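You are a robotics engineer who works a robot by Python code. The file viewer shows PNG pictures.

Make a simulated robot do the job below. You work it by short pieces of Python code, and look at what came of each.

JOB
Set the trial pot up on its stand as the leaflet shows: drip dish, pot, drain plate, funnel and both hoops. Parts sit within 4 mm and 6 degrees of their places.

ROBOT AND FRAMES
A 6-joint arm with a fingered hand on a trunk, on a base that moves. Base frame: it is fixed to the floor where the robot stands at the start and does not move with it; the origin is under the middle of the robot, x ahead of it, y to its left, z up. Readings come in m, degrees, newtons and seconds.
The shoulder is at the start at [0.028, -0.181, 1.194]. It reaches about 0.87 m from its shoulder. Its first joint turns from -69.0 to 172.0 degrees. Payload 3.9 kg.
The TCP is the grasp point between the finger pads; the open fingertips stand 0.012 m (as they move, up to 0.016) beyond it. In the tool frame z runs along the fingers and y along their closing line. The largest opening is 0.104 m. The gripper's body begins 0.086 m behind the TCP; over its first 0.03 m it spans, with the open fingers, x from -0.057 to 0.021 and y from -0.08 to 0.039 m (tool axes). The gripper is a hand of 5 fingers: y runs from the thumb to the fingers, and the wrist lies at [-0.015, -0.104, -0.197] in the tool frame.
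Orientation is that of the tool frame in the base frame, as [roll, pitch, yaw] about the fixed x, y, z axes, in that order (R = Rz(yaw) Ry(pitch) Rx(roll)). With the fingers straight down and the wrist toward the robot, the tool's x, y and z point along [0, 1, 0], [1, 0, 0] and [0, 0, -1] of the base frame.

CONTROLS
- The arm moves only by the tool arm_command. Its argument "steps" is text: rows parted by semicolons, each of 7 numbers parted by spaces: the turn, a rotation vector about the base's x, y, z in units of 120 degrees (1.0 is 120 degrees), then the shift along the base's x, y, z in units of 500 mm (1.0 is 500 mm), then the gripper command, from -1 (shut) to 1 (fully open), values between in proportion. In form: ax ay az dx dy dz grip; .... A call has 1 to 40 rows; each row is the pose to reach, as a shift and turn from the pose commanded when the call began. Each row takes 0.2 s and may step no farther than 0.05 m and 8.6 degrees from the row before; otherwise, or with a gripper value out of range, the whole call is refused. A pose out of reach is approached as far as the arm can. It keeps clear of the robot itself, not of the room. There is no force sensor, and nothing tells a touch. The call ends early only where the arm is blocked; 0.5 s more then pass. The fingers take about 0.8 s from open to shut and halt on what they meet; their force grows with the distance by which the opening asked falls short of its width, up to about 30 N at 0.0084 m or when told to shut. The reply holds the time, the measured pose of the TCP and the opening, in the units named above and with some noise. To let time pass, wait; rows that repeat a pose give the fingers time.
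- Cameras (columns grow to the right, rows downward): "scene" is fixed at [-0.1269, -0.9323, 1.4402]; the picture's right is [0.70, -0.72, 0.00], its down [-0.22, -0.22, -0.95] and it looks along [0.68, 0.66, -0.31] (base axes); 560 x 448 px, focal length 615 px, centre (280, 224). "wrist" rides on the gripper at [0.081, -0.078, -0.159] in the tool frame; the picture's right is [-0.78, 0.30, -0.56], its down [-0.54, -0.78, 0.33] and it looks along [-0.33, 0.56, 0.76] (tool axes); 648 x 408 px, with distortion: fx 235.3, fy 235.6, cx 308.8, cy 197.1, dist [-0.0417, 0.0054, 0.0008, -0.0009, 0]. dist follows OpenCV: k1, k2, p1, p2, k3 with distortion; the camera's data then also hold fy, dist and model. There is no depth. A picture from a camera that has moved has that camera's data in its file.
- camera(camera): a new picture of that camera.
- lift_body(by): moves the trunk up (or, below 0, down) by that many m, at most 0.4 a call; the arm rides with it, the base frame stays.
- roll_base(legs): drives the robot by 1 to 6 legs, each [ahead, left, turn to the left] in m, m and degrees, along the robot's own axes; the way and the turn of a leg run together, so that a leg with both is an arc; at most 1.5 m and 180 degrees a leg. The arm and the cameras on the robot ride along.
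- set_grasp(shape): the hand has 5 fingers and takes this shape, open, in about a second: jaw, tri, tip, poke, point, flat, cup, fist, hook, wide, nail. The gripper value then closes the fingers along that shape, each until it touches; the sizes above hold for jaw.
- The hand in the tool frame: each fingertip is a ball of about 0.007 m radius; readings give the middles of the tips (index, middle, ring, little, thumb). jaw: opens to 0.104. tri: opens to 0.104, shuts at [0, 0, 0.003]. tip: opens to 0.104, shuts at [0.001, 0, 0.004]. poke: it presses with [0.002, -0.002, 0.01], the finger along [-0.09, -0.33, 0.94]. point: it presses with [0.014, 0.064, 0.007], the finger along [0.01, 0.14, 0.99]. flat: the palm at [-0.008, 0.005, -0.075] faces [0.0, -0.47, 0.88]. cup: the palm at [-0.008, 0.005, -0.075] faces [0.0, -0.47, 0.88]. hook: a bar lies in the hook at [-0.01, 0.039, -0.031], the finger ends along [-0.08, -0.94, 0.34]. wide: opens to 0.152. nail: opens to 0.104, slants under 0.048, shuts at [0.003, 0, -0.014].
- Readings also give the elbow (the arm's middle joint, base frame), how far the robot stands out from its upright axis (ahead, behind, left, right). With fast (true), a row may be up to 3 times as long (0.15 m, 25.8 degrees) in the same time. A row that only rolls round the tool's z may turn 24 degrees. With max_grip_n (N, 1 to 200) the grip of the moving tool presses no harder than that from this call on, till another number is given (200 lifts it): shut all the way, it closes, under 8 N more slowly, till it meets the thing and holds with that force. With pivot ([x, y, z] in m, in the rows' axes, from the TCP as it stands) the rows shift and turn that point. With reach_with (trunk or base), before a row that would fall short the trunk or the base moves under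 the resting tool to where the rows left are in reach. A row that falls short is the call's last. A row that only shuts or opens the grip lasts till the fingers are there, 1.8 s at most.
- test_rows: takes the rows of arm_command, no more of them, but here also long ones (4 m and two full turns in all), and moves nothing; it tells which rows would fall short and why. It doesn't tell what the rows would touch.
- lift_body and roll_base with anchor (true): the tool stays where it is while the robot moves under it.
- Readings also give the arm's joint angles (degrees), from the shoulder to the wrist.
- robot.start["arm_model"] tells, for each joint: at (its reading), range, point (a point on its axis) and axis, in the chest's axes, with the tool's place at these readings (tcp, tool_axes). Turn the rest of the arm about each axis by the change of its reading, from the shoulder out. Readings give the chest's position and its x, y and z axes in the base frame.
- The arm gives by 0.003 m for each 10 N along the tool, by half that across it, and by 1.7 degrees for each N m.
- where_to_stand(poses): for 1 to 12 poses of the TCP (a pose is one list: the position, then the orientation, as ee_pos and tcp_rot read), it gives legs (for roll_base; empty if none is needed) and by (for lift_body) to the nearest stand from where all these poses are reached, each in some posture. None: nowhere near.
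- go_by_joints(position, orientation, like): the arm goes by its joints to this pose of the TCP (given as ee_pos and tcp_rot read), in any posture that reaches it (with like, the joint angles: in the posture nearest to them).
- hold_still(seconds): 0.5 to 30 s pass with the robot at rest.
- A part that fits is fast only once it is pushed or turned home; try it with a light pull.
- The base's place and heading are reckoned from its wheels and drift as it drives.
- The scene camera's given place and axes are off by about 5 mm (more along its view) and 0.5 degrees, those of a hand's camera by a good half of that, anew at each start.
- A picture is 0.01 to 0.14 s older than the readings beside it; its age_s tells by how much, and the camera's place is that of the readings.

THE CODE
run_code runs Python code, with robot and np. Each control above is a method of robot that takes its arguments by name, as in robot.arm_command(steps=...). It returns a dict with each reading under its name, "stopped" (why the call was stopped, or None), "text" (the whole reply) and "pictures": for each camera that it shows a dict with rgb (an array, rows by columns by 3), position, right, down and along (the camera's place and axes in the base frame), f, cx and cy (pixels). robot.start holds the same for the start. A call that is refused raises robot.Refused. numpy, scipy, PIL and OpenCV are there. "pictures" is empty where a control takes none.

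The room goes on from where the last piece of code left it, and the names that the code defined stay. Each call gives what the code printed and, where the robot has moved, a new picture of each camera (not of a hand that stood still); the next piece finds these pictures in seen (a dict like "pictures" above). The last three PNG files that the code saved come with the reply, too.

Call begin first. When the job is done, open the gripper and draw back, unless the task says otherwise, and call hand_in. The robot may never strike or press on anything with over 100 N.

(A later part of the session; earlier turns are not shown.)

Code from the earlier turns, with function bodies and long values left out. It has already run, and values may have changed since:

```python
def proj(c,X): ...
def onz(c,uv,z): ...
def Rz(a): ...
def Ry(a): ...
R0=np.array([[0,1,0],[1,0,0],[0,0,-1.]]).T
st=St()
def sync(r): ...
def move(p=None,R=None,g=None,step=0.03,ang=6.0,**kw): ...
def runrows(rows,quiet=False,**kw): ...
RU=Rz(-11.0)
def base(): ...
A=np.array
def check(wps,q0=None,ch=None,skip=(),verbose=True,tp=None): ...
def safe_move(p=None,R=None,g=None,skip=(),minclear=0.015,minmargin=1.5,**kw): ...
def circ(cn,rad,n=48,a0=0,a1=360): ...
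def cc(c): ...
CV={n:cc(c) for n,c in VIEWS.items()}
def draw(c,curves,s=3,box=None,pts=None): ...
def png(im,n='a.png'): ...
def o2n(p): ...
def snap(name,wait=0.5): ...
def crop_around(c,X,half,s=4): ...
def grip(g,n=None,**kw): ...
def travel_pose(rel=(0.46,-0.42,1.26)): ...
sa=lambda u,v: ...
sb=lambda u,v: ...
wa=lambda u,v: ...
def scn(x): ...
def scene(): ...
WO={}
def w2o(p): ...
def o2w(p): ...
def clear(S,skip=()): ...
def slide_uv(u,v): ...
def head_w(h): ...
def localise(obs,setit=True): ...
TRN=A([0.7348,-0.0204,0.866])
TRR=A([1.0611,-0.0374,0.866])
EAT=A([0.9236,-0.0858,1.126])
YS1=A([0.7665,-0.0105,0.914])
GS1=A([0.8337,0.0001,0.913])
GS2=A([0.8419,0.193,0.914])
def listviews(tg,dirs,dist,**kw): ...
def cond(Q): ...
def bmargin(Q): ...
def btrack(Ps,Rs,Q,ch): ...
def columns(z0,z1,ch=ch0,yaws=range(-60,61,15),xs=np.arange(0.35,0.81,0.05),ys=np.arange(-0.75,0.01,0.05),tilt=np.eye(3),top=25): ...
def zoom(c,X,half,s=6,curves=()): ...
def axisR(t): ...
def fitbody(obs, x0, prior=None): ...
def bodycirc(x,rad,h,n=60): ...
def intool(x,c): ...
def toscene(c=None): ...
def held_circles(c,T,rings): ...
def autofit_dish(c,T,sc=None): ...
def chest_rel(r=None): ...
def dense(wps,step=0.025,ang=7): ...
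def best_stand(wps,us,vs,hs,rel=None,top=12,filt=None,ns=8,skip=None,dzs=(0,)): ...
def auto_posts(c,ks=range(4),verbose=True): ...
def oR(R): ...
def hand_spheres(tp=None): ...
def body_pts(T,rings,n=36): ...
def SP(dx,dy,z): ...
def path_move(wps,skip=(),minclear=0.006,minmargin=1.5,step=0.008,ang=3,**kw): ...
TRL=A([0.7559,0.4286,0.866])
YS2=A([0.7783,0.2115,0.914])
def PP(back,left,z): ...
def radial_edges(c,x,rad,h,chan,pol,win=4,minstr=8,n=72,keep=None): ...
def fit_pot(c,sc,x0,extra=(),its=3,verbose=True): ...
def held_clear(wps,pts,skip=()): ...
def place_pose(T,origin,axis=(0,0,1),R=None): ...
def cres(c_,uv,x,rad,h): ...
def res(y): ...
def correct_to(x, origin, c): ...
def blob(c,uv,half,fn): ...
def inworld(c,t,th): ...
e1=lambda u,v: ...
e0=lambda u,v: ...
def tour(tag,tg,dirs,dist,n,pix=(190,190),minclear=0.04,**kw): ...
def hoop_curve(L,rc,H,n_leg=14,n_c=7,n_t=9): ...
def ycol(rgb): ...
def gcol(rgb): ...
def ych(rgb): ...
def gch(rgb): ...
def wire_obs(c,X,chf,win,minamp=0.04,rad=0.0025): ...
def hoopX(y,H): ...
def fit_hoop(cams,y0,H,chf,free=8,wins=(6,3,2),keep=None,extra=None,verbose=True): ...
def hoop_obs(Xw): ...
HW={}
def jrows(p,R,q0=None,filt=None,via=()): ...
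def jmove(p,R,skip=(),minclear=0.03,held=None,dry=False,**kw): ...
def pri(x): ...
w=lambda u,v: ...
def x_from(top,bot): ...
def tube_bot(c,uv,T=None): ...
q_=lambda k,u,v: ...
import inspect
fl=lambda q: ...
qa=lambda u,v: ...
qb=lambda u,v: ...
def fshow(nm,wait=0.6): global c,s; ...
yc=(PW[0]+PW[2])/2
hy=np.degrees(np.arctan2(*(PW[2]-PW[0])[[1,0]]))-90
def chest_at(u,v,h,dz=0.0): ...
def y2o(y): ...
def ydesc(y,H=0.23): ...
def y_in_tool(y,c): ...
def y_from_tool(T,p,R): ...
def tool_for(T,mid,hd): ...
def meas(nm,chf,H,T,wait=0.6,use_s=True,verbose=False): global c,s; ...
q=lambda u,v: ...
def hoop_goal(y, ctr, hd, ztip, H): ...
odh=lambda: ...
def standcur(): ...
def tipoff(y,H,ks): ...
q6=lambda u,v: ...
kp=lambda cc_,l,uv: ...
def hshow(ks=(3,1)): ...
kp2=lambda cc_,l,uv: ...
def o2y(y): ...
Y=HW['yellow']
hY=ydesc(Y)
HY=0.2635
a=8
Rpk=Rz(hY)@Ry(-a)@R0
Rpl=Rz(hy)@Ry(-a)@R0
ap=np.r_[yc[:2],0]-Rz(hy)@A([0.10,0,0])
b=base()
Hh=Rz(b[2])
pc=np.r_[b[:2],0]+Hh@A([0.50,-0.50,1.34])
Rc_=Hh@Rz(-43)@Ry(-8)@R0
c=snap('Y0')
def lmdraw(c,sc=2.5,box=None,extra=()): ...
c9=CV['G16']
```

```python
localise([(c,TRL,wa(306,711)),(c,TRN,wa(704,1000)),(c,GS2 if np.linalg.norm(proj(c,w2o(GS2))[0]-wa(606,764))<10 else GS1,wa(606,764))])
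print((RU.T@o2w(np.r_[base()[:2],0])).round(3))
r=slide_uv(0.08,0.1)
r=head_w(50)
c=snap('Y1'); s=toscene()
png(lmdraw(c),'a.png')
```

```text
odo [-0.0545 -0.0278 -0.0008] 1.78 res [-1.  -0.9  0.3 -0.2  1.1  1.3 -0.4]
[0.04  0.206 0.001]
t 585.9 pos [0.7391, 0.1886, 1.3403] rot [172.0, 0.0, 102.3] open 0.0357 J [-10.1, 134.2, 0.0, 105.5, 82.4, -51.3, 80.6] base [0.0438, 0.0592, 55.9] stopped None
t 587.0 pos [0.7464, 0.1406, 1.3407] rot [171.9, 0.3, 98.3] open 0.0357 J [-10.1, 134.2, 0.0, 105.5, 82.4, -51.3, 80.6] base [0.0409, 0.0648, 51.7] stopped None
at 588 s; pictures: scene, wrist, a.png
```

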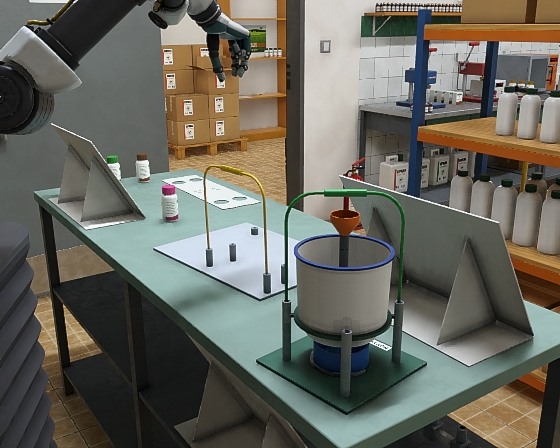

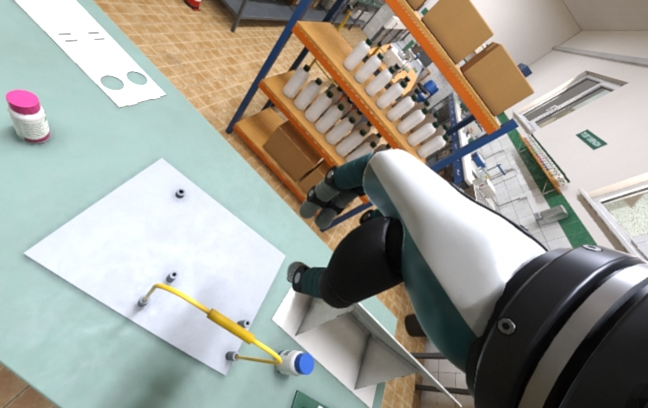

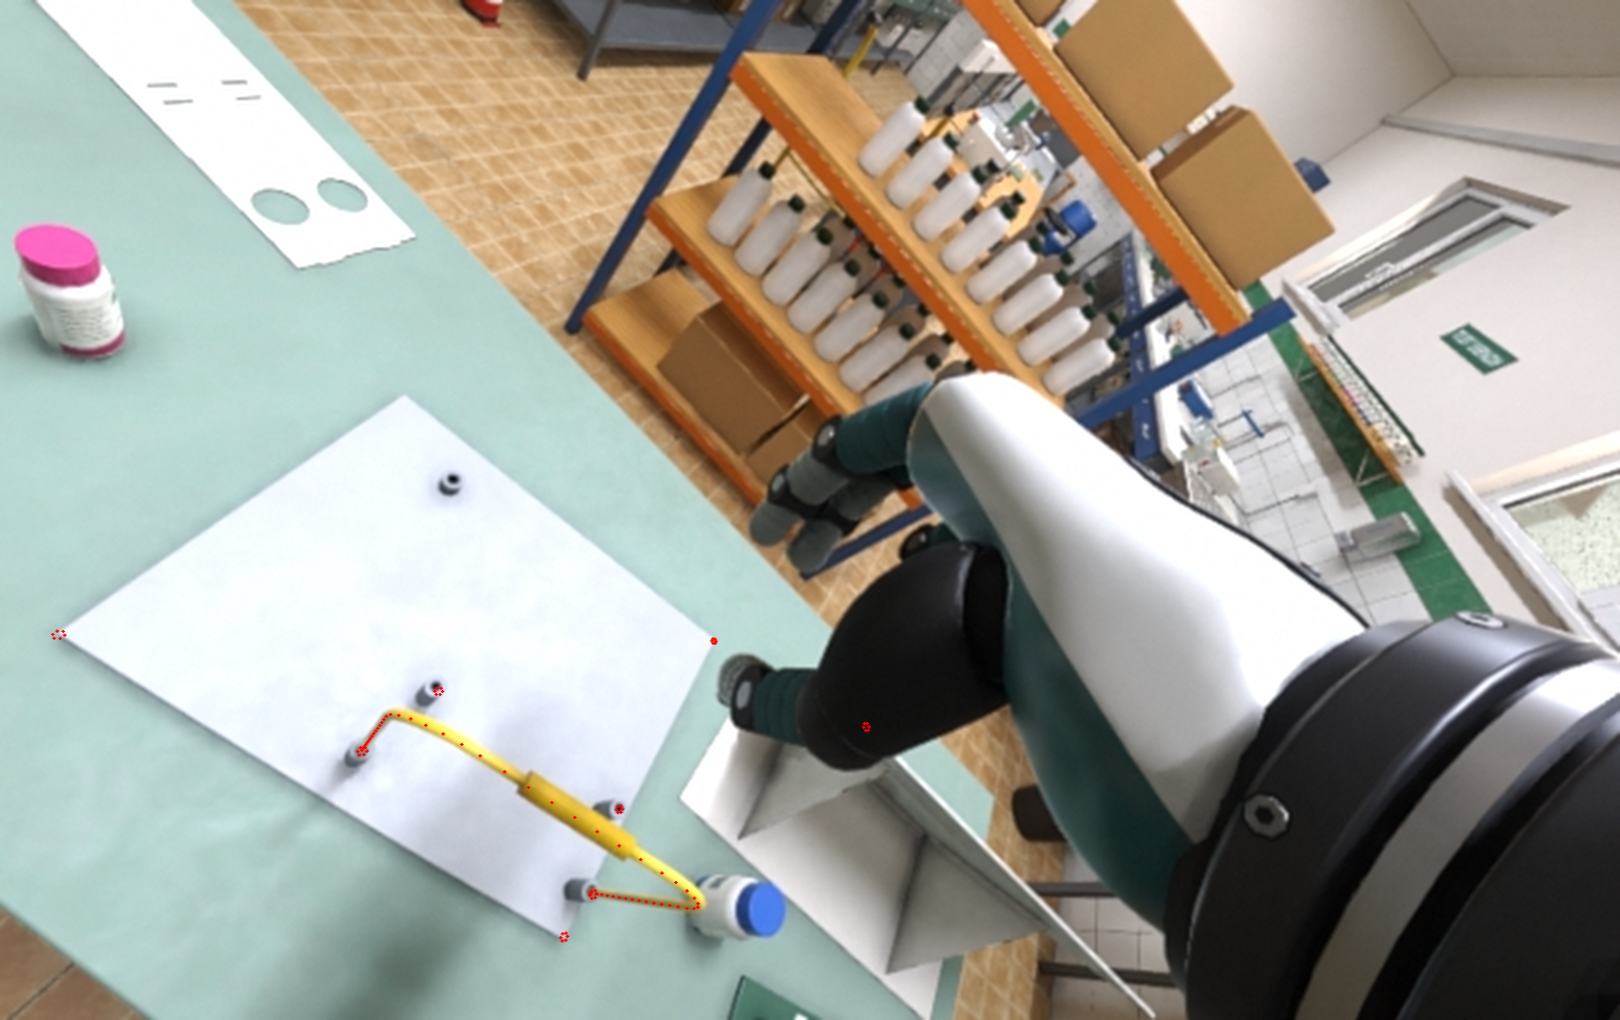

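```python
localise([(c,TRL,wa(61,634)),(c,TRN,wa(564,937)),(c,TRR,wa(713,640))]); s=toscene()
yy=fit_hoop([c,s],y2o(Y),0.215,ych,free=6); hd=ydesc(yy)
Rk=Rz(hd)@Ry(-8)@R0
safe_move(yy[:3]+[0,0,0.10],Rk,step=0.025,ang=5)
safe_move(yy[:3]+[0,0,0.035],Rk,step=0.015,skip=('yellow',))
c=snap('Y2'); s=toscene()
yy2=fit_hoop([c,s],yy,0.215,ych,free=6); ydesc(yy2)
png(draw(c,[hoopX(yy2,0.215)],4,(60,160,400,400)),'a.png')
im,o=zoom(s,yy2[:3],50,10,[hoopX(yy2,0.215),(c['ee']+c['tips']@c['Rt'].T)[[0,1,4]]]); png(im,'b.png')
print(c['Rt'].T@(yy2[:3]-c['ee']),c['ee']-st.p)
```

```text
odo [-0.0542 -0.0273 -0.0006] 1.7 res [-0.3 -0.1  0.2 -0.2  0.5  0.3 -0.3]
n [46, 51] med 0.12
mid [0.7098 0.0971 1.1317] hd -1.38 inplane -0.34 outplane 1.69 L 0.2218
margin 16 maxstep 4 clear (0.082, 'yellow') end [ -7. 108.   0. 120.  55. -74.  96.]
t 589.5 pos [0.71, 0.0952, 1.2331] rot [171.8, -0.2, 88.8] open 0.0357 J [-6.4, 107.3, 0.0, 121.3, 54.6, -75.4, 96.1] base [0.0408, 0.0648, 51.7] stopped None
margin 23 maxstep 3 clear (0.17, 'funnel') end [-17. 104.   0. 121.  45. -72. 102.]
t 590.9 pos [0.7116, 0.0966, 1.1656] rot [171.8, -0.1, 88.8] open 0.0357 J [-16.3, 103.5, 0.0, 121.1, 44.7, -72.3, 102.2] base [0.0409, 0.0648, 51.7] stopped None
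n [40, 51] med 0.07
mid [0.7103 0.0972 1.1316] hd -1.48 inplane -0.27 outplane 1.61 L 0.2218
[ 0.00037312 -0.00595044  0.03393093] [ 0.00153464 -0.00040932 -0.00072426]
at 591 s; pictures: scene, wrist, a.png, b.png
```

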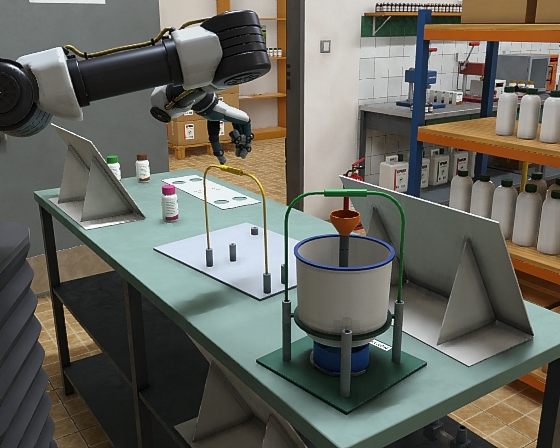

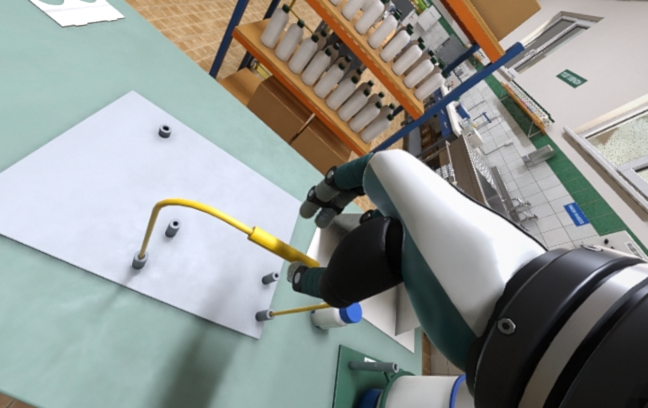

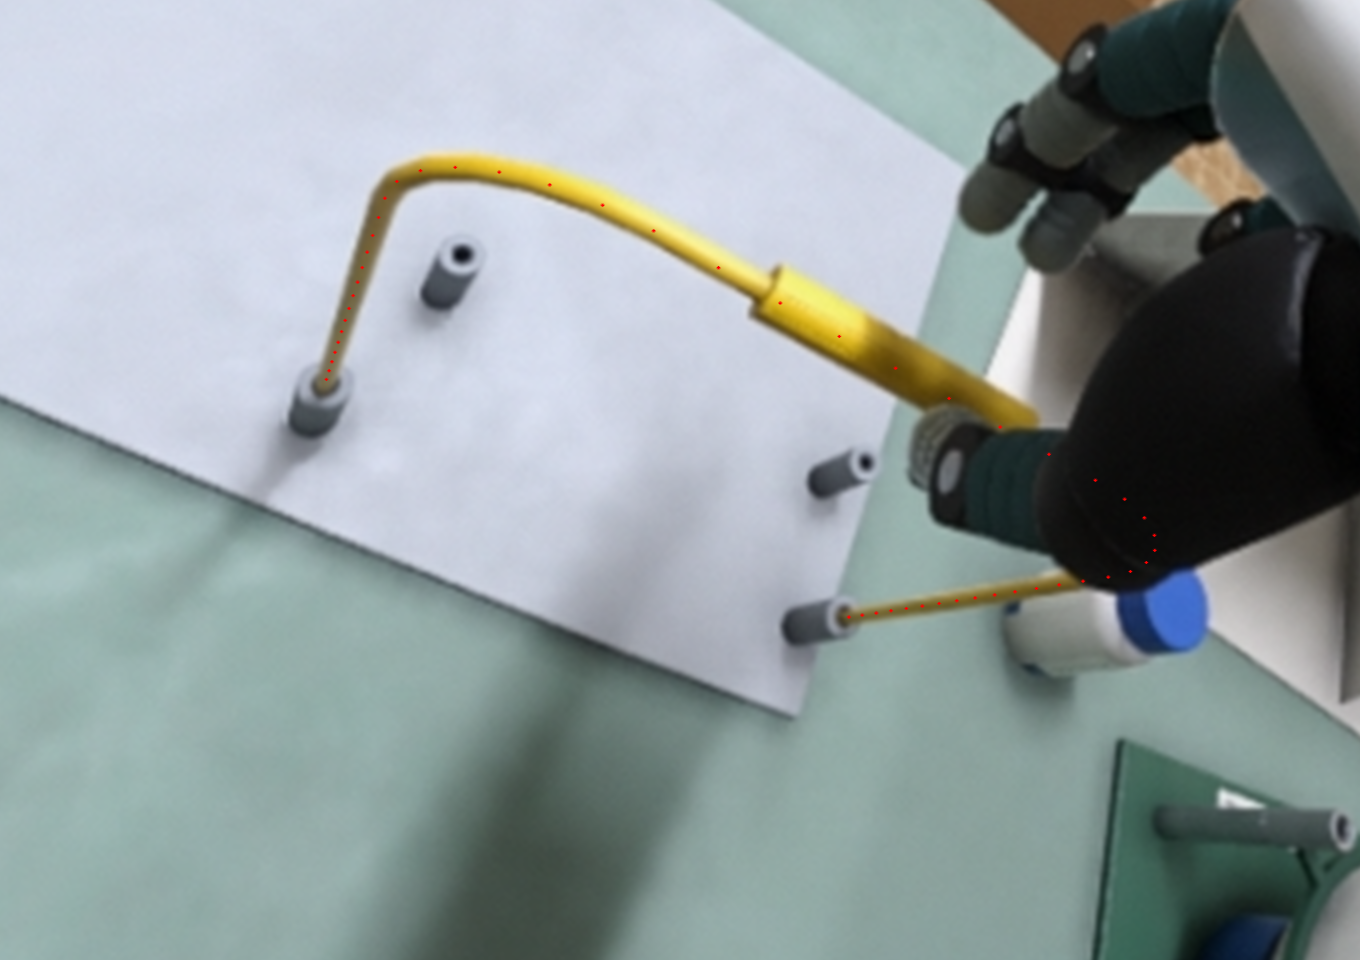

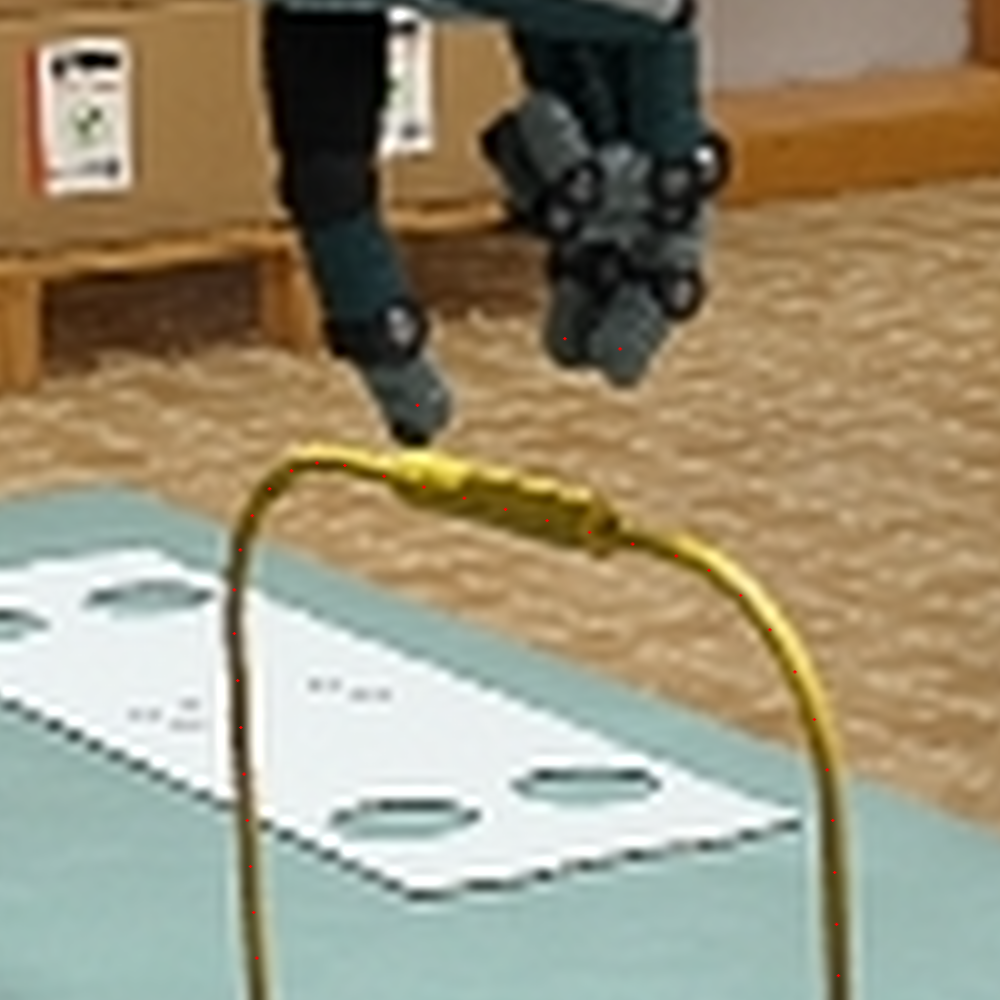

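```python
d=st.R@A([0.0004,-0.0038,0.0315])
path_move([(st.p+d,st.R,-0.45)],skip=('yellow',),minclear=0.005,step=0.006)
c=snap('Y3'); s=toscene()
yy3=fit_hoop([c,s],yy2,0.215,ych,free=6); ydesc(yy3)
print(c['Rt'].T@(yy3[:3]-c['ee']),c['ee']-st.p)
a_=draw(c,[],6,(220,160,400,320)); im,o=zoom(s,yy2[:3],24,20)
png(a_,'a.png'); png(im,'b.png')
```

```text
margin 24 maxstep 3 clear (0.158, 'funnel') end [-23. 105.   0. 119.  41. -68. 107.]
t 593.1 pos [0.7113, 0.0968, 1.1344] rot [171.8, -0.1, 88.8] open 0.0305 J [-22.5, 104.3, 0.0, 120.2, 40.7, -68.9, 106.9] base [0.0409, 0.0648, 51.7] stopped None
n [43, 46] med 0.08
mid [0.7096 0.0967 1.1321] hd -1.55 inplane -0.32 outplane 1.63 L 0.2218
[-0.00018833 -0.00198636  0.00212539] [ 0.00090425 -0.00069424 -0.00050196]
at 594 s; pictures: scene, wrist, a.png, b.png
```

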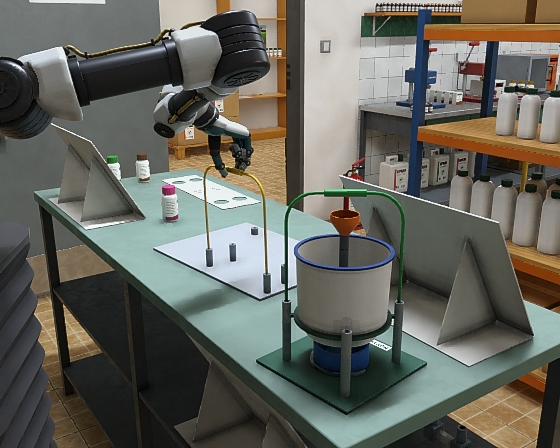

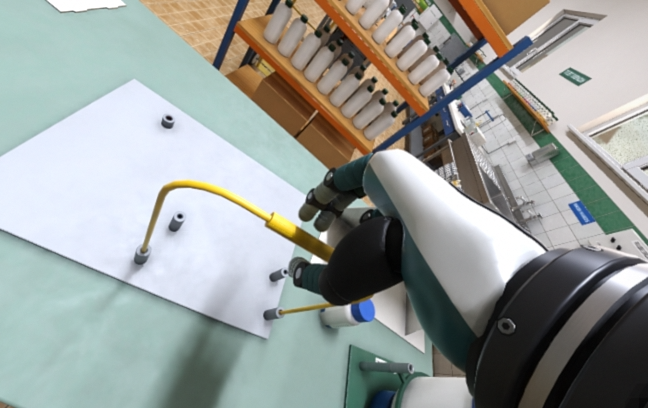

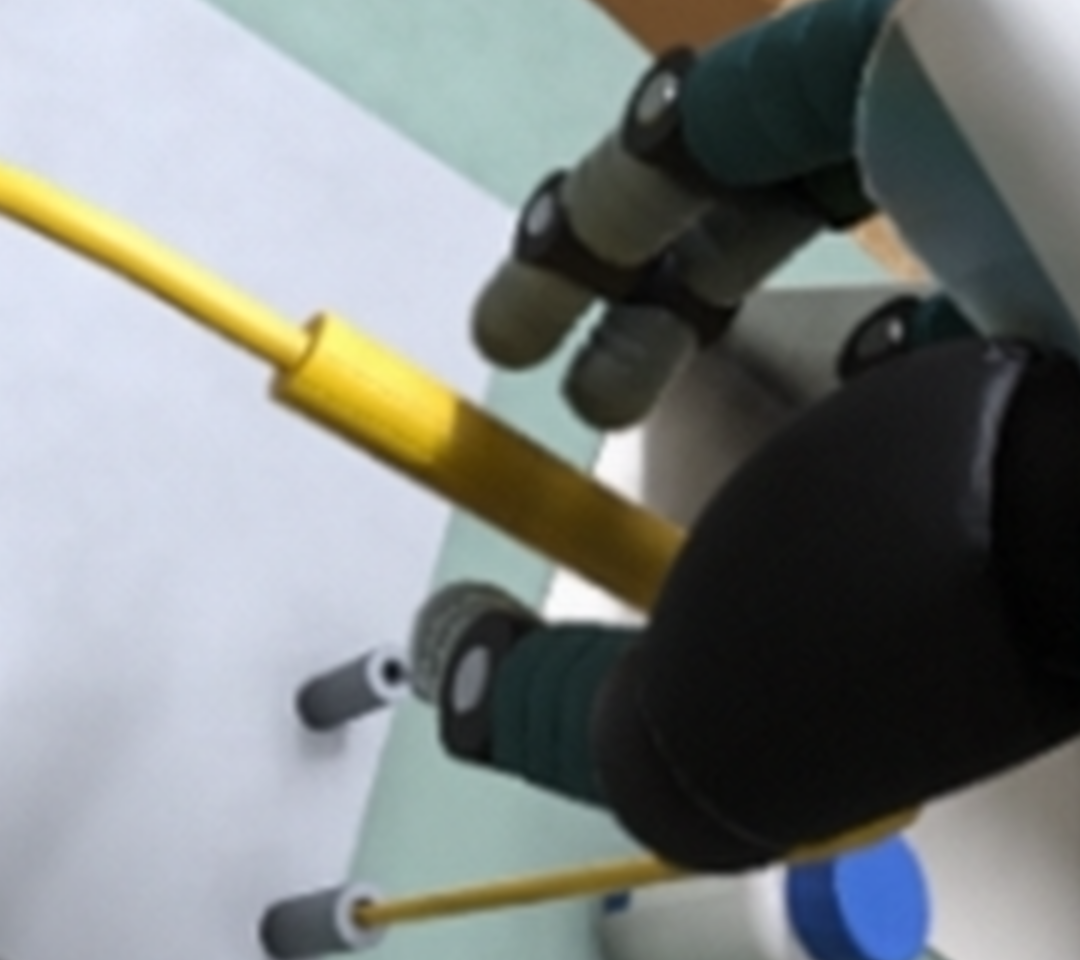

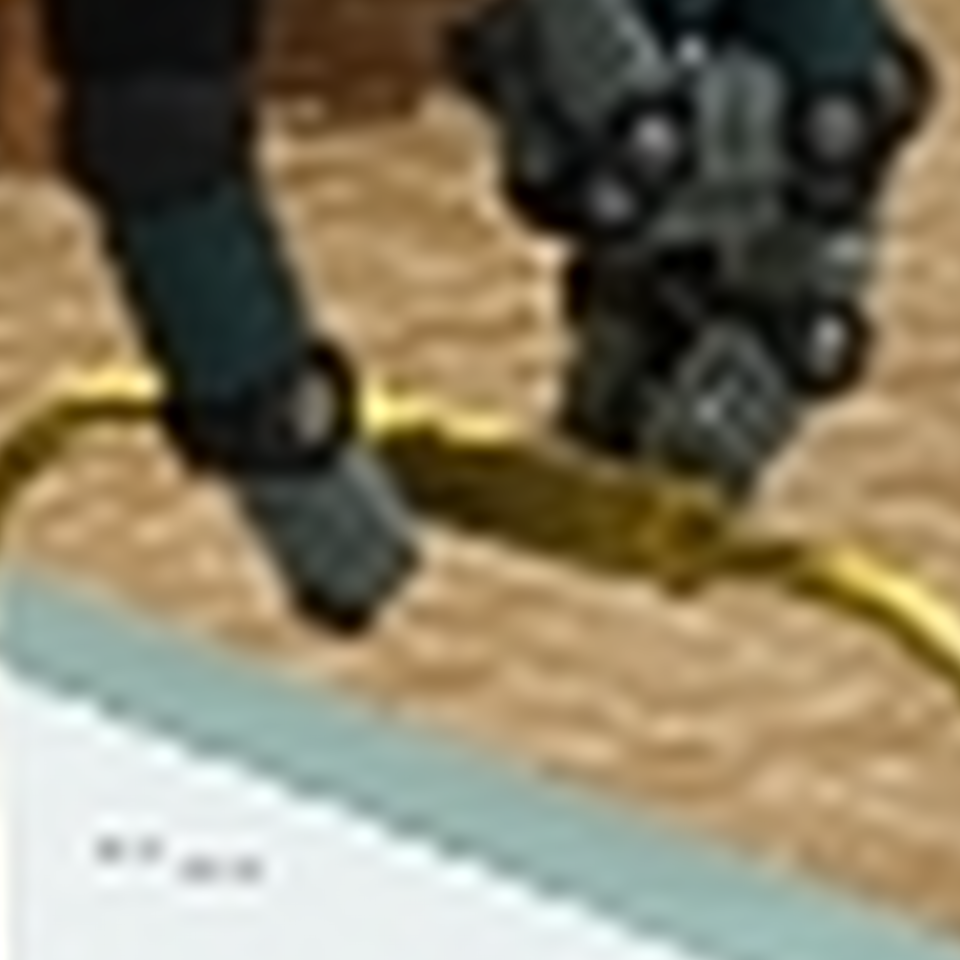

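```python
move(st.p+A([0.0005,0,-0.0005]),step=0.005)
runrows([(st.p,st.R,g) for g in (-0.55,-0.62,-0.69,-0.76,-0.83,-0.89,-0.89,-0.89)])
c=snap('Y4'); s=toscene()
yy4=fit_hoop([c,s],yy3,0.215,ych,free=6); ydesc(yy4); Ty=y_in_tool(yy4,c); print(Ty[0],c['tips'][[0,1,4]],st.last['opening'])
assert 0.009<st.last['opening']<0.015 and abs(Ty[0][2]-0.002)<0.003
move(st.p+A([-0.0005,0,0.06]),step=0.005)
yy5,Ty=meas('Y5',ych,HY,Ty,wait=1.0); print(Ty[0],st.last['opening'])
png(draw(c,[hoopX(yy5,HY)],5,(100,150,400,350)),'a.png')
png(draw(s,[hoopX(yy5,HY)],7,(180,130,330,300)),'b.png')
```

```text
t 594.1 pos [0.7116, 0.0967, 1.1339] rot [171.8, -0.2, 88.8] open 0.0307 J [-22.6, 104.2, 0.0, 120.1, 40.7, -68.8, 106.9] base [0.0409, 0.0648, 51.7] stopped None
t 596.5 pos [0.7115, 0.0965, 1.1347] rot [171.8, -0.2, 88.8] open 0.0135 J [-22.5, 104.3, 0.0, 120.1, 40.7, -68.9, 106.9] base [0.0409, 0.0648, 51.7] stopped None
n [43, 47] med 0.05
mid [0.7134 0.0968 1.1318] hd -1.70 inplane -0.26 outplane 0.75 L 0.2218
[0.00020157 0.0014633  0.00306202] [[ 0.0074  0.0136  0.0029]
 [-0.0081  0.0126  0.0034]
 [ 0.0011 -0.0074  0.0011]] 0.0138
t 600.0 pos [0.7111, 0.098, 1.1945] rot [171.7, -0.1, 88.7] open 0.0137 J [-11.9, 105.0, 0.0, 121.5, 48.9, -73.9, 99.6] base [0.0409, 0.0648, 51.8] stopped None
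mid [0.7133 0.0979 1.1908] hd -2.21 inplane -0.49 outplane 0.18 L 0.2218
[-0.00016382  0.00163758  0.00386447] 0.0137
at 601 s; pictures: scene, wrist, a.png, b.png
```

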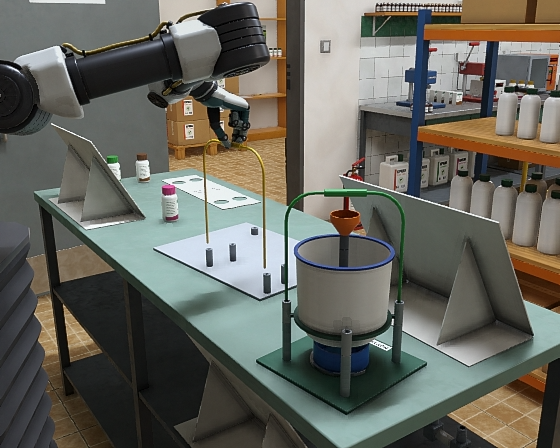

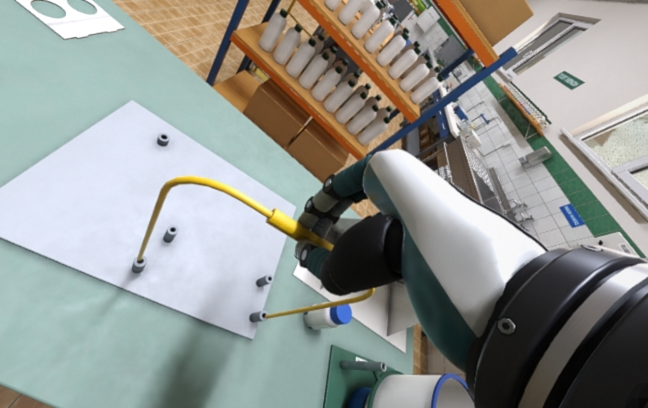

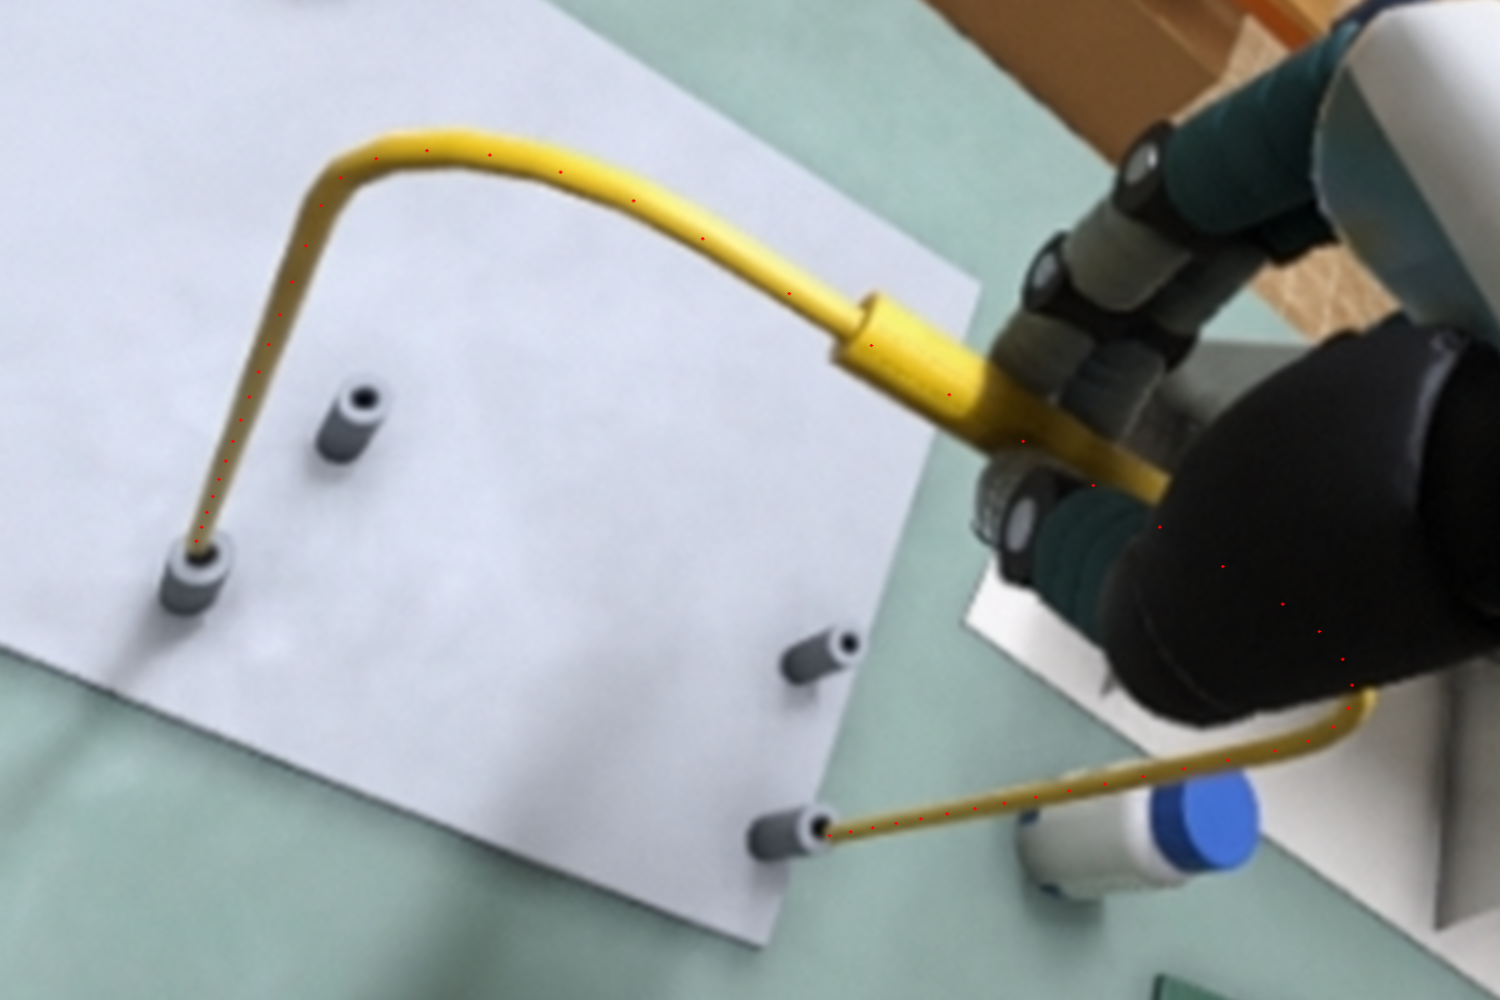

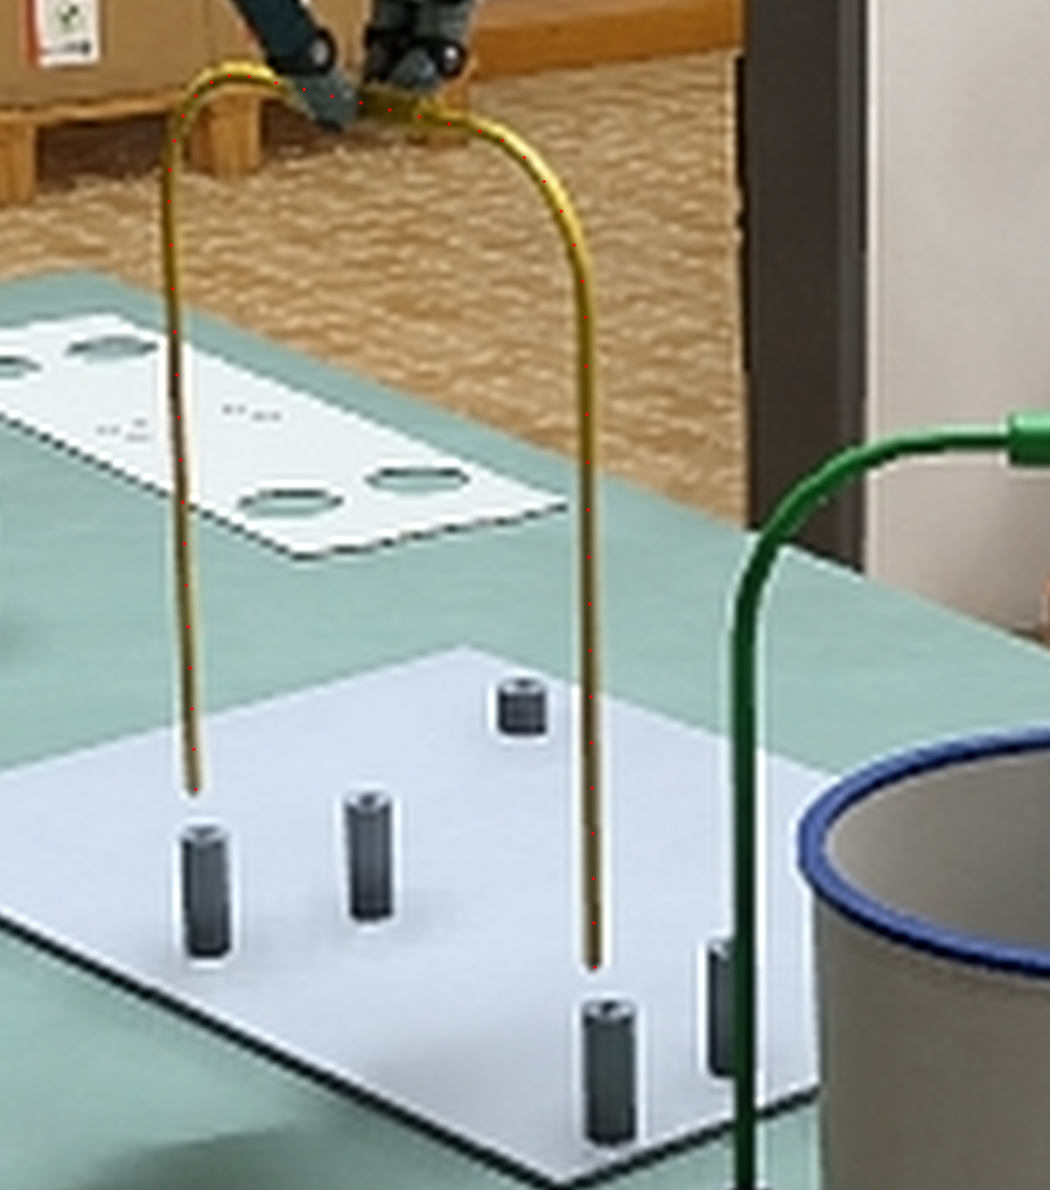

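```python
yy5,Ty=meas('Y6',ych,HY,Ty,wait=1.5); print(Ty[0],st.last['opening'])
WO.pop('yellow'); HW.pop('yellow')
pW,RW=tool_for(Ty,np.r_[yc[:2],1.36],hy); dap=Rz(hy)@A([-0.10,0,0])
best_stand([(pW+dap,RW),(pW,RW),(pW-[0,0,0.155],RW)],[0.02,0.04,0.06,0.08,0.1],[0,0.05,0.1,0.14],[5,10,15,20,25,30],filt=fl,skip=('tube','funnel','green'),top=10,ns=4)
print((RU.T@o2w(np.r_[base()[:2],0])).round(3))
```

```text
mid [0.7132 0.0979 1.1907] hd -2.21 inplane -0.47 outplane 0.20 L 0.2218
[-0.00012492  0.0015711   0.00397142] 0.0137
[ 0.02  0.1  20.    0.  ] m19 c0.063 [  5 128   0 118  80 -81  98] [-14 107   0 107  55 -73  98] (0.131, 'pot')
[ 0.04  0.14 15.    0.  ] m19 c0.070 [  5 127   0 119  80 -78  95] [-16 110   0 107  56 -68  97] (0.131, 'pot')
[ 0.1  0.1 15.   0. ] m12 c0.041 [ 11 134   0 132  86 -78 104] [ -5  98   0 122  49 -87  98] (0.131, 'pot')
[2.e-02 0.e+00 3.e+01 0.e+00] m15 c0.031 [  5 132   0 122  85 -87 109] [ -2  93   0 113  47 -95  99] (0.131, 'pot')
[ 0.08  0.14 10.    0.  ] m11 c0.080 [  4 136   0 125  84 -70  99] [-18 116   0 114  56 -65 103] (0.131, 'pot')
[ 0.06  0.14 10.    0.  ] m8 c0.090 [  0 139   0 121  85 -66  98] [-23 122   0 109  59 -59 104] (0.131, 'pot')
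[ 0.04  0.1  15.    0.  ] m7 c0.089 [  0 140   0 120  87 -69 101] [-22 120   0 109  60 -63 106] (0.131, 'pot')
[ 0.08  0.05 20.    0.  ] m6 c0.050 [  7 141   0 130  90 -76 109] [ -8 103   0 122  52 -87 105] (0.131, 'pot')
[ 0.06  0.05 20.    0.  ] m6 c0.065 [  4 141   0 126  89 -74 107] [-13 110   0 118  56 -78 108] (0.131, 'pot')
[ 0.04  0.14 10.    0.  ] m6 c0.088 [ -3 141   0 117  87 -63  97] [-27 126   0 104  63 -53 105] (0.131, 'pot')
[0.079 0.106 0.001]
at 603 s; pictures: scene, wrist
```

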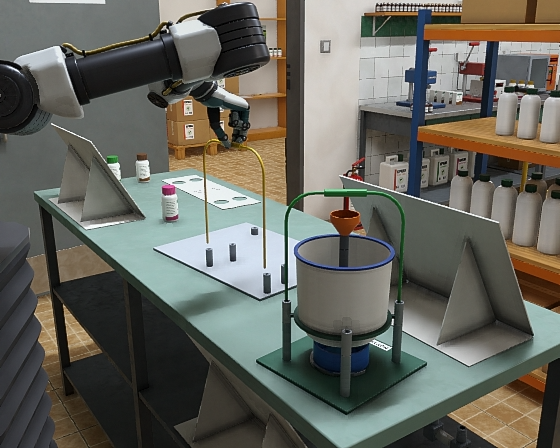

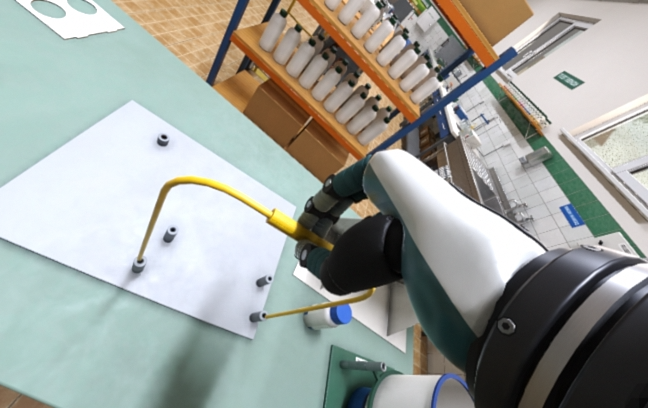

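```python
ptsY=Ty[0]+hoop_curve(Ty[2],Ty[3],HY)@Ty[1].T
def P_(x,y_,z,h): return tool_for(Ty,[x,y_,z],h)
apx=yc[:2]-0.14*A([np.cos(np.radians(hy)),np.sin(np.radians(hy))])
for cx,cy,hh in [(0.66,-0.08,-40),(0.70,-0.12,-35),(0.72,-0.14,-30)]:
    print(cx,cy,hh)
    path=[P_(cx,cy,1.37,hh),P_(*apx,1.37,hy),P_(*yc[:2],1.36,hy),P_(*yc[:2],1.205,hy)]
    best_stand(path,[0.02,0.04,0.06],[0.1,0.14],[10,13,16,20],filt=fl,top=4,ns=6)
    out=(9,'')
    for p,R in dense(path[:3],0.01,3): 
        Pw=p+ptsY@R.T; out=min(out,min([(round(float(f(Pw).min()),3),k) for k,f in WO.items()]))
    Pw=path[0][0]+ptsY@path[0][1].T
    print(out,'start',sorted([(round(float(f(Pw).min()),3),k) for k,f in WO.items()])[:2])
```

```text
0.66 -0.08 -40
none
(0.029, 'pot') start [(0.074, 'green'), (0.086, 'pot')]
0.7 -0.12 -35
none
(0.002, 'green') start [(0.035, 'pot'), (0.052, 'green')]
0.72 -0.14 -30
none
(-0.004, 'green') start [(0.024, 'pot'), (0.055, 'green')]
at 603 s; pictures: none, as the robot has not moved
```

```python
for z in (1.48,1.46):
    print(z)
    best_stand([P_(*yc[:2],z,hy),P_(*yc[:2],1.205,hy)],[0.0,0.02,0.04,0.06,0.08,0.1],[0.05,0.1,0.14,0.18],[10,13,16,20,24],filt=fl,top=6,ns=5)
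b=base(); Hh=Rz(b[2])
for relp in [(0.445,-0.585),(0.46,-0.61),(0.5,-0.58),(0.48,-0.63)]:
    pc,Rc_=tool_for(Ty,np.r_[b[:2],0]+Hh@A([*relp,1.475]),b[2]-60)
    print(relp,end=' '); check([(A([*st.p[:2],1.30]),st.R,st.g),(pc,Rc_,st.g)])
```

```text
1.48
[ 0.    0.18 20.    0.  ] m11 c0.025 [-10 136   0  68 100 -68  56] [ -1  91   0  96  47 -77  77] 
[ 0.04  0.18 16.    0.  ] m9 c0.025 [ -6 138   0  78 100 -68  61] [  0  90   0 104  46 -80  80] 
[ 0.   0.1 24.   0. ] m9 c0.033 [ -7 138   0  77  97 -73  67] [ -3  94   0 103  48 -83  88] 
[ 0.    0.14 20.    0.  ] m7 c0.057 [-12 140   0  71 102 -68  61] [-13 104   0  99  54 -70  91] 
[ 0.06  0.14 16.    0.  ] m6 c0.034 [ -3 141   0  87  99 -70  68] [ -3  94   0 111  47 -83  88] 
[ 0.06  0.18 13.    0.  ] m6 c0.045 [ -6 141   0  82 102 -66  62] [ -7  99   0 107  50 -74  87] 
1.46
[ 0.   0.1 24.   0. ] m12 c0.033 [ -5 135   0  81  93 -73  70] [ -3  94   0 103  48 -83  88] 
[ 0.02  0.14 20.    0.  ] m12 c0.027 [ -5 135   0  82  94 -71  68] [ -1  91   0 104  46 -82  84] 
[ 0.04  0.18 16.    0.  ] m12 c0.025 [ -5 135   0  82  95 -68  64] [  0  90   0 104  46 -80  80] 
[ 0.    0.14 20.    0.  ] m10 c0.057 [-10 137   0  76  98 -68  65] [-13 104   0  99  54 -70  91] 
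[ 0.02  0.18 16.    0.  ] m9 c0.057 [-10 138   0  76 100 -65  61] [-13 104   0 100  54 -67  88] 
[ 0.06  0.14 16.    0.  ] m9 c0.034 [ -2 138   0  90  96 -70  71] [ -3  94   0 111  47 -83  88] 
(0.445, -0.585) margin 5 maxstep 4 clear (0.196, 'funnel') end [ -7. 142.   0.  83. 102. -65.  64.]
(0.46, -0.61) margin 4 maxstep 5 clear (0.196, 'funnel') end [-12. 143.   0.  74. 106. -63.  59.]
(0.5, -0.58) margin -2 maxstep 5 clear (0.196, 'funnel') end [-20. 149.   0.  69. 114. -61.  59.]
(0.48, -0.63) margin 3 maxstep 6 clear (0.196, 'funnel') end [-20. 144.   0.  63. 112. -61.  52.]
at 603 s; pictures: none, as the robot has not moved
```

```python
best_stand([P_(*yc[:2],1.47,hy),P_(*yc[:2],1.205,hy)],[0.03],[0.13],[16,17,18,19],filt=fl,top=6,ns=10)
pc,Rc_=tool_for(Ty,np.r_[b[:2],0]+Hh@A([0.44,-0.585,1.47]),b[2]-62)
wps=[(A([*st.p[:2],1.30]),st.R),(pc,Rc_)]
print(held_clear(wps,ptsY))
path_move(wps,minclear=0.03,step=0.012,ang=2)
r=slide_uv(0.03,0.13)
yy6,Ty=meas('Y7',ych,HY,Ty,wait=1.0,use_s=False); print(Ty[0],st.last['opening'],hoopX(yy6,HY)[[0,-1]])
png(draw(c,[hoopX(yy6,HY)],5,(100,150,400,350)),'a.png')
```

```text
[ 0.03  0.13 19.    0.  ] m9 c0.040 [ -5 138   0  83  97 -70  68] [ -6  97   0 107  49 -79  89] 
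[ 0.03  0.13 18.    0.  ] m7 c0.054 [ -7 140   0  82  99 -68  68] [-11 103   0 106  53 -74  93] 
[ 0.03  0.13 17.    0.  ] m5 c0.065 [ -8 142   0  81 101 -67  67] [-14 108   0 106  55 -70  96] 
[ 0.03  0.13 16.    0.  ] m4 c0.074 [-10 143   0  81 103 -65  67] [-17 112   0 106  57 -66  98] 
(0.075, 'bench')
margin 6 maxstep 4 clear (0.196, 'funnel') end [ -6. 141.   0.  85. 101. -67.  67.]
t 608.5 pos [0.7715, 0.0485, 1.4735] rot [171.7, 0.3, 80.6] open 0.0131 J [-5.1, 141.6, 0.0, 86.0, 100.1, -66.9, 67.9] base [0.0409, 0.0648, 51.8] stopped None
t 610.1 pos [0.7231, 0.0804, 1.4742] rot [171.4, 0.4, 80.8] open 0.0137 J [-5.1, 141.6, 0.0, 86.0, 100.1, -66.9, 67.8] base [0.0013, 0.094, 51.4] stopped None
mid [0.7297 0.0774 1.4676] hd -7.99 inplane -1.08 outplane 1.03 L 0.2218
[0.00090726 0.00298193 0.00637953] 0.0126 [[ 0.71960576 -0.02811548  1.20210129]
 [ 0.75043738  0.19150002  1.20629749]]
at 611 s; pictures: scene, wrist, a.png
```

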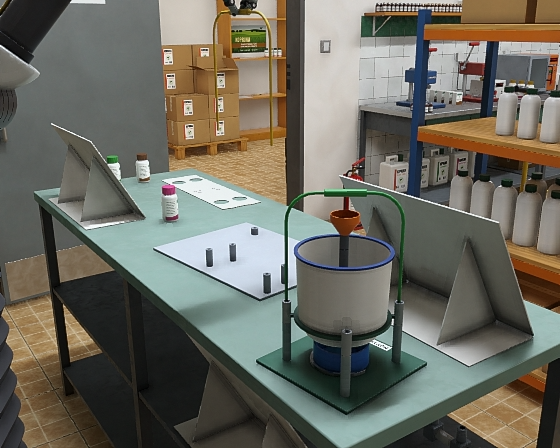

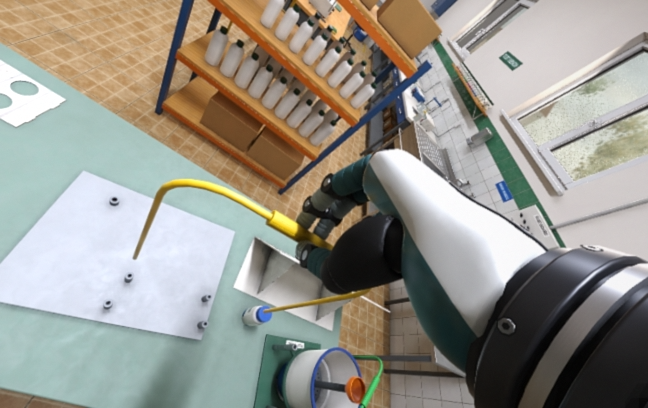

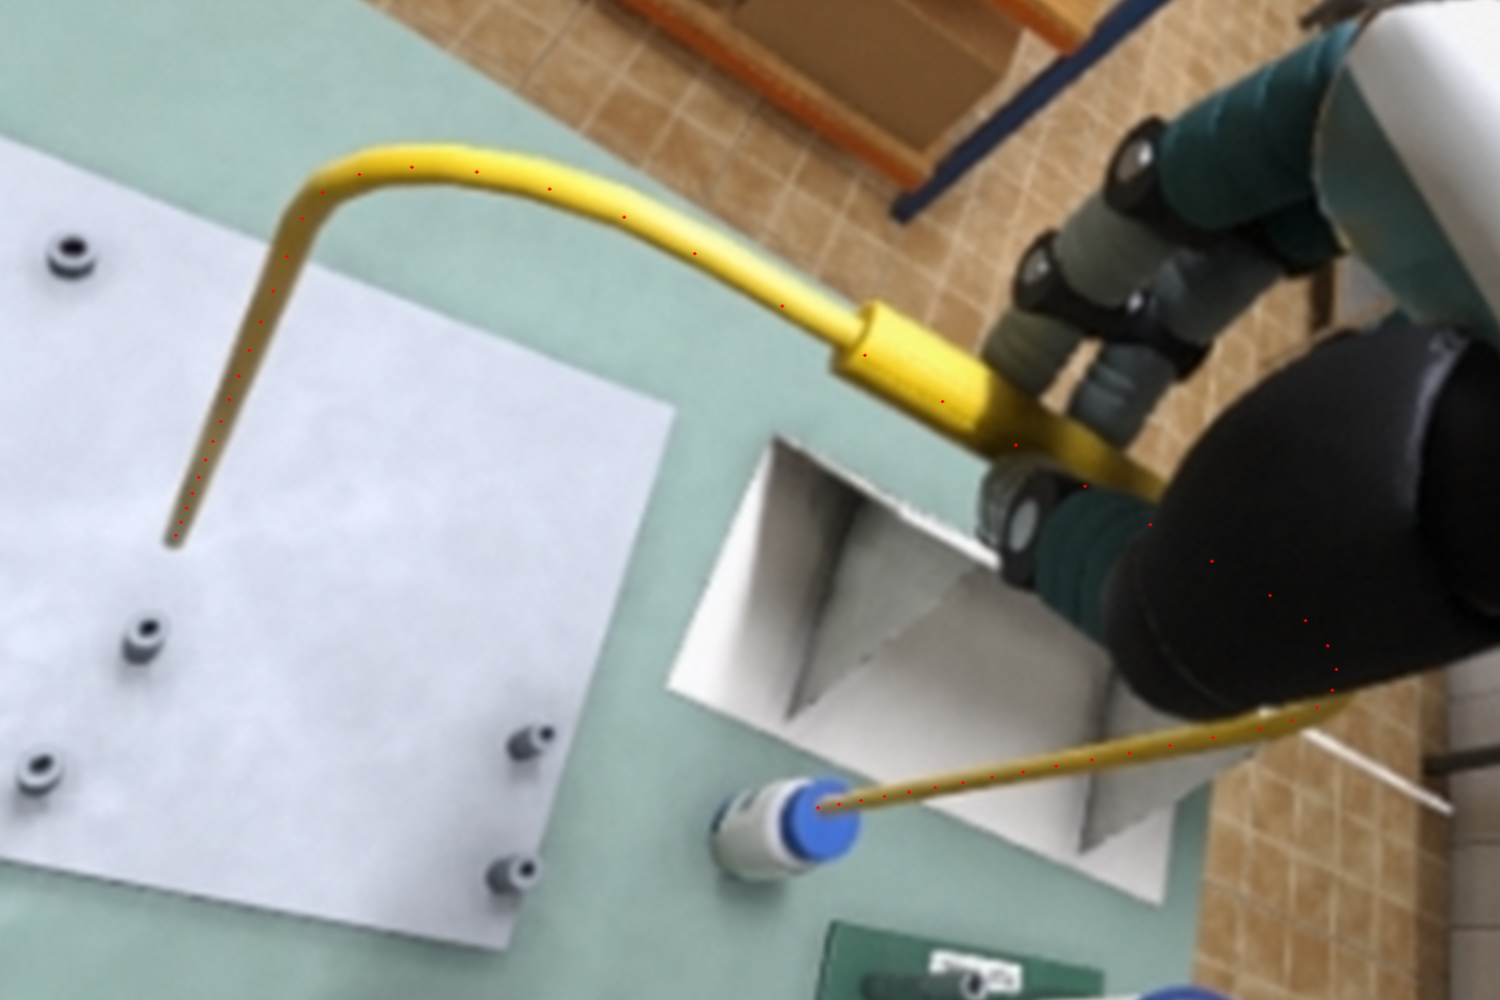

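```python
for nm in ('Y4','Y5','Y6','Y7'):
    cc_=CV[nm]; yv=fit_hoop([cc_],y_from_tool(Ty,cc_['ee'],cc_['Rt']),0.215,ych,free=6,wins=(10,6,3,2),verbose=False); print(nm,y_in_tool(yv,cc_)[0].round(4),cc_['tips'][[0,1,4]].ravel())
for i in range(2):
    yv,T_=meas('Y8',ych,HY,Ty,wait=1.0,use_s=False); print(T_[0].round(4),st.last['opening'],c['tips'][[0,1,4]].ravel())
png(np.hstack([draw(CV[n],[],7,(255,185,335,285)) for n in ('G9','Y6','Y8')]),'a.png')
png(draw(s,[],14,(205,0,285,40)),'b.png')
```

```text
Y4 [0.0001 0.0013 0.0023] [ 0.0074  0.0136  0.0029 -0.0081  0.0126  0.0034  0.0011 -0.0074  0.0011]
Y5 [-0.0004  0.0015  0.0024] [ 0.0074  0.0136  0.0029 -0.0081  0.0126  0.0034  0.0011 -0.0074  0.0011]
Y6 [-0.0003  0.0015  0.0031] [ 0.0074  0.0136  0.0029 -0.0081  0.0126  0.0034  0.0011 -0.0074  0.0011]
Y7 [0.0009 0.003  0.0064] [ 0.0091  0.0133  0.0029 -0.0096  0.0127  0.0029 -0.0005 -0.0085  0.0012]
mid [0.7292 0.0776 1.4684] hd -9.15 inplane -1.07 outplane 1.23 L 0.2218
[-0.0007  0.0019  0.0069] 0.0131 [ 0.0075  0.0134  0.0032 -0.0096  0.0127  0.0029 -0.0005 -0.0085  0.0012]
mid [0.7292 0.0776 1.4683] hd -9.18 inplane -1.07 outplane 1.23 L 0.2218
[-0.0007  0.0019  0.0069] 0.0131 [ 0.0075  0.0134  0.0032 -0.0096  0.0127  0.0029 -0.0005 -0.0085  0.0012]
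at 613 s; pictures: scene, wrist, a.png, b.png
```

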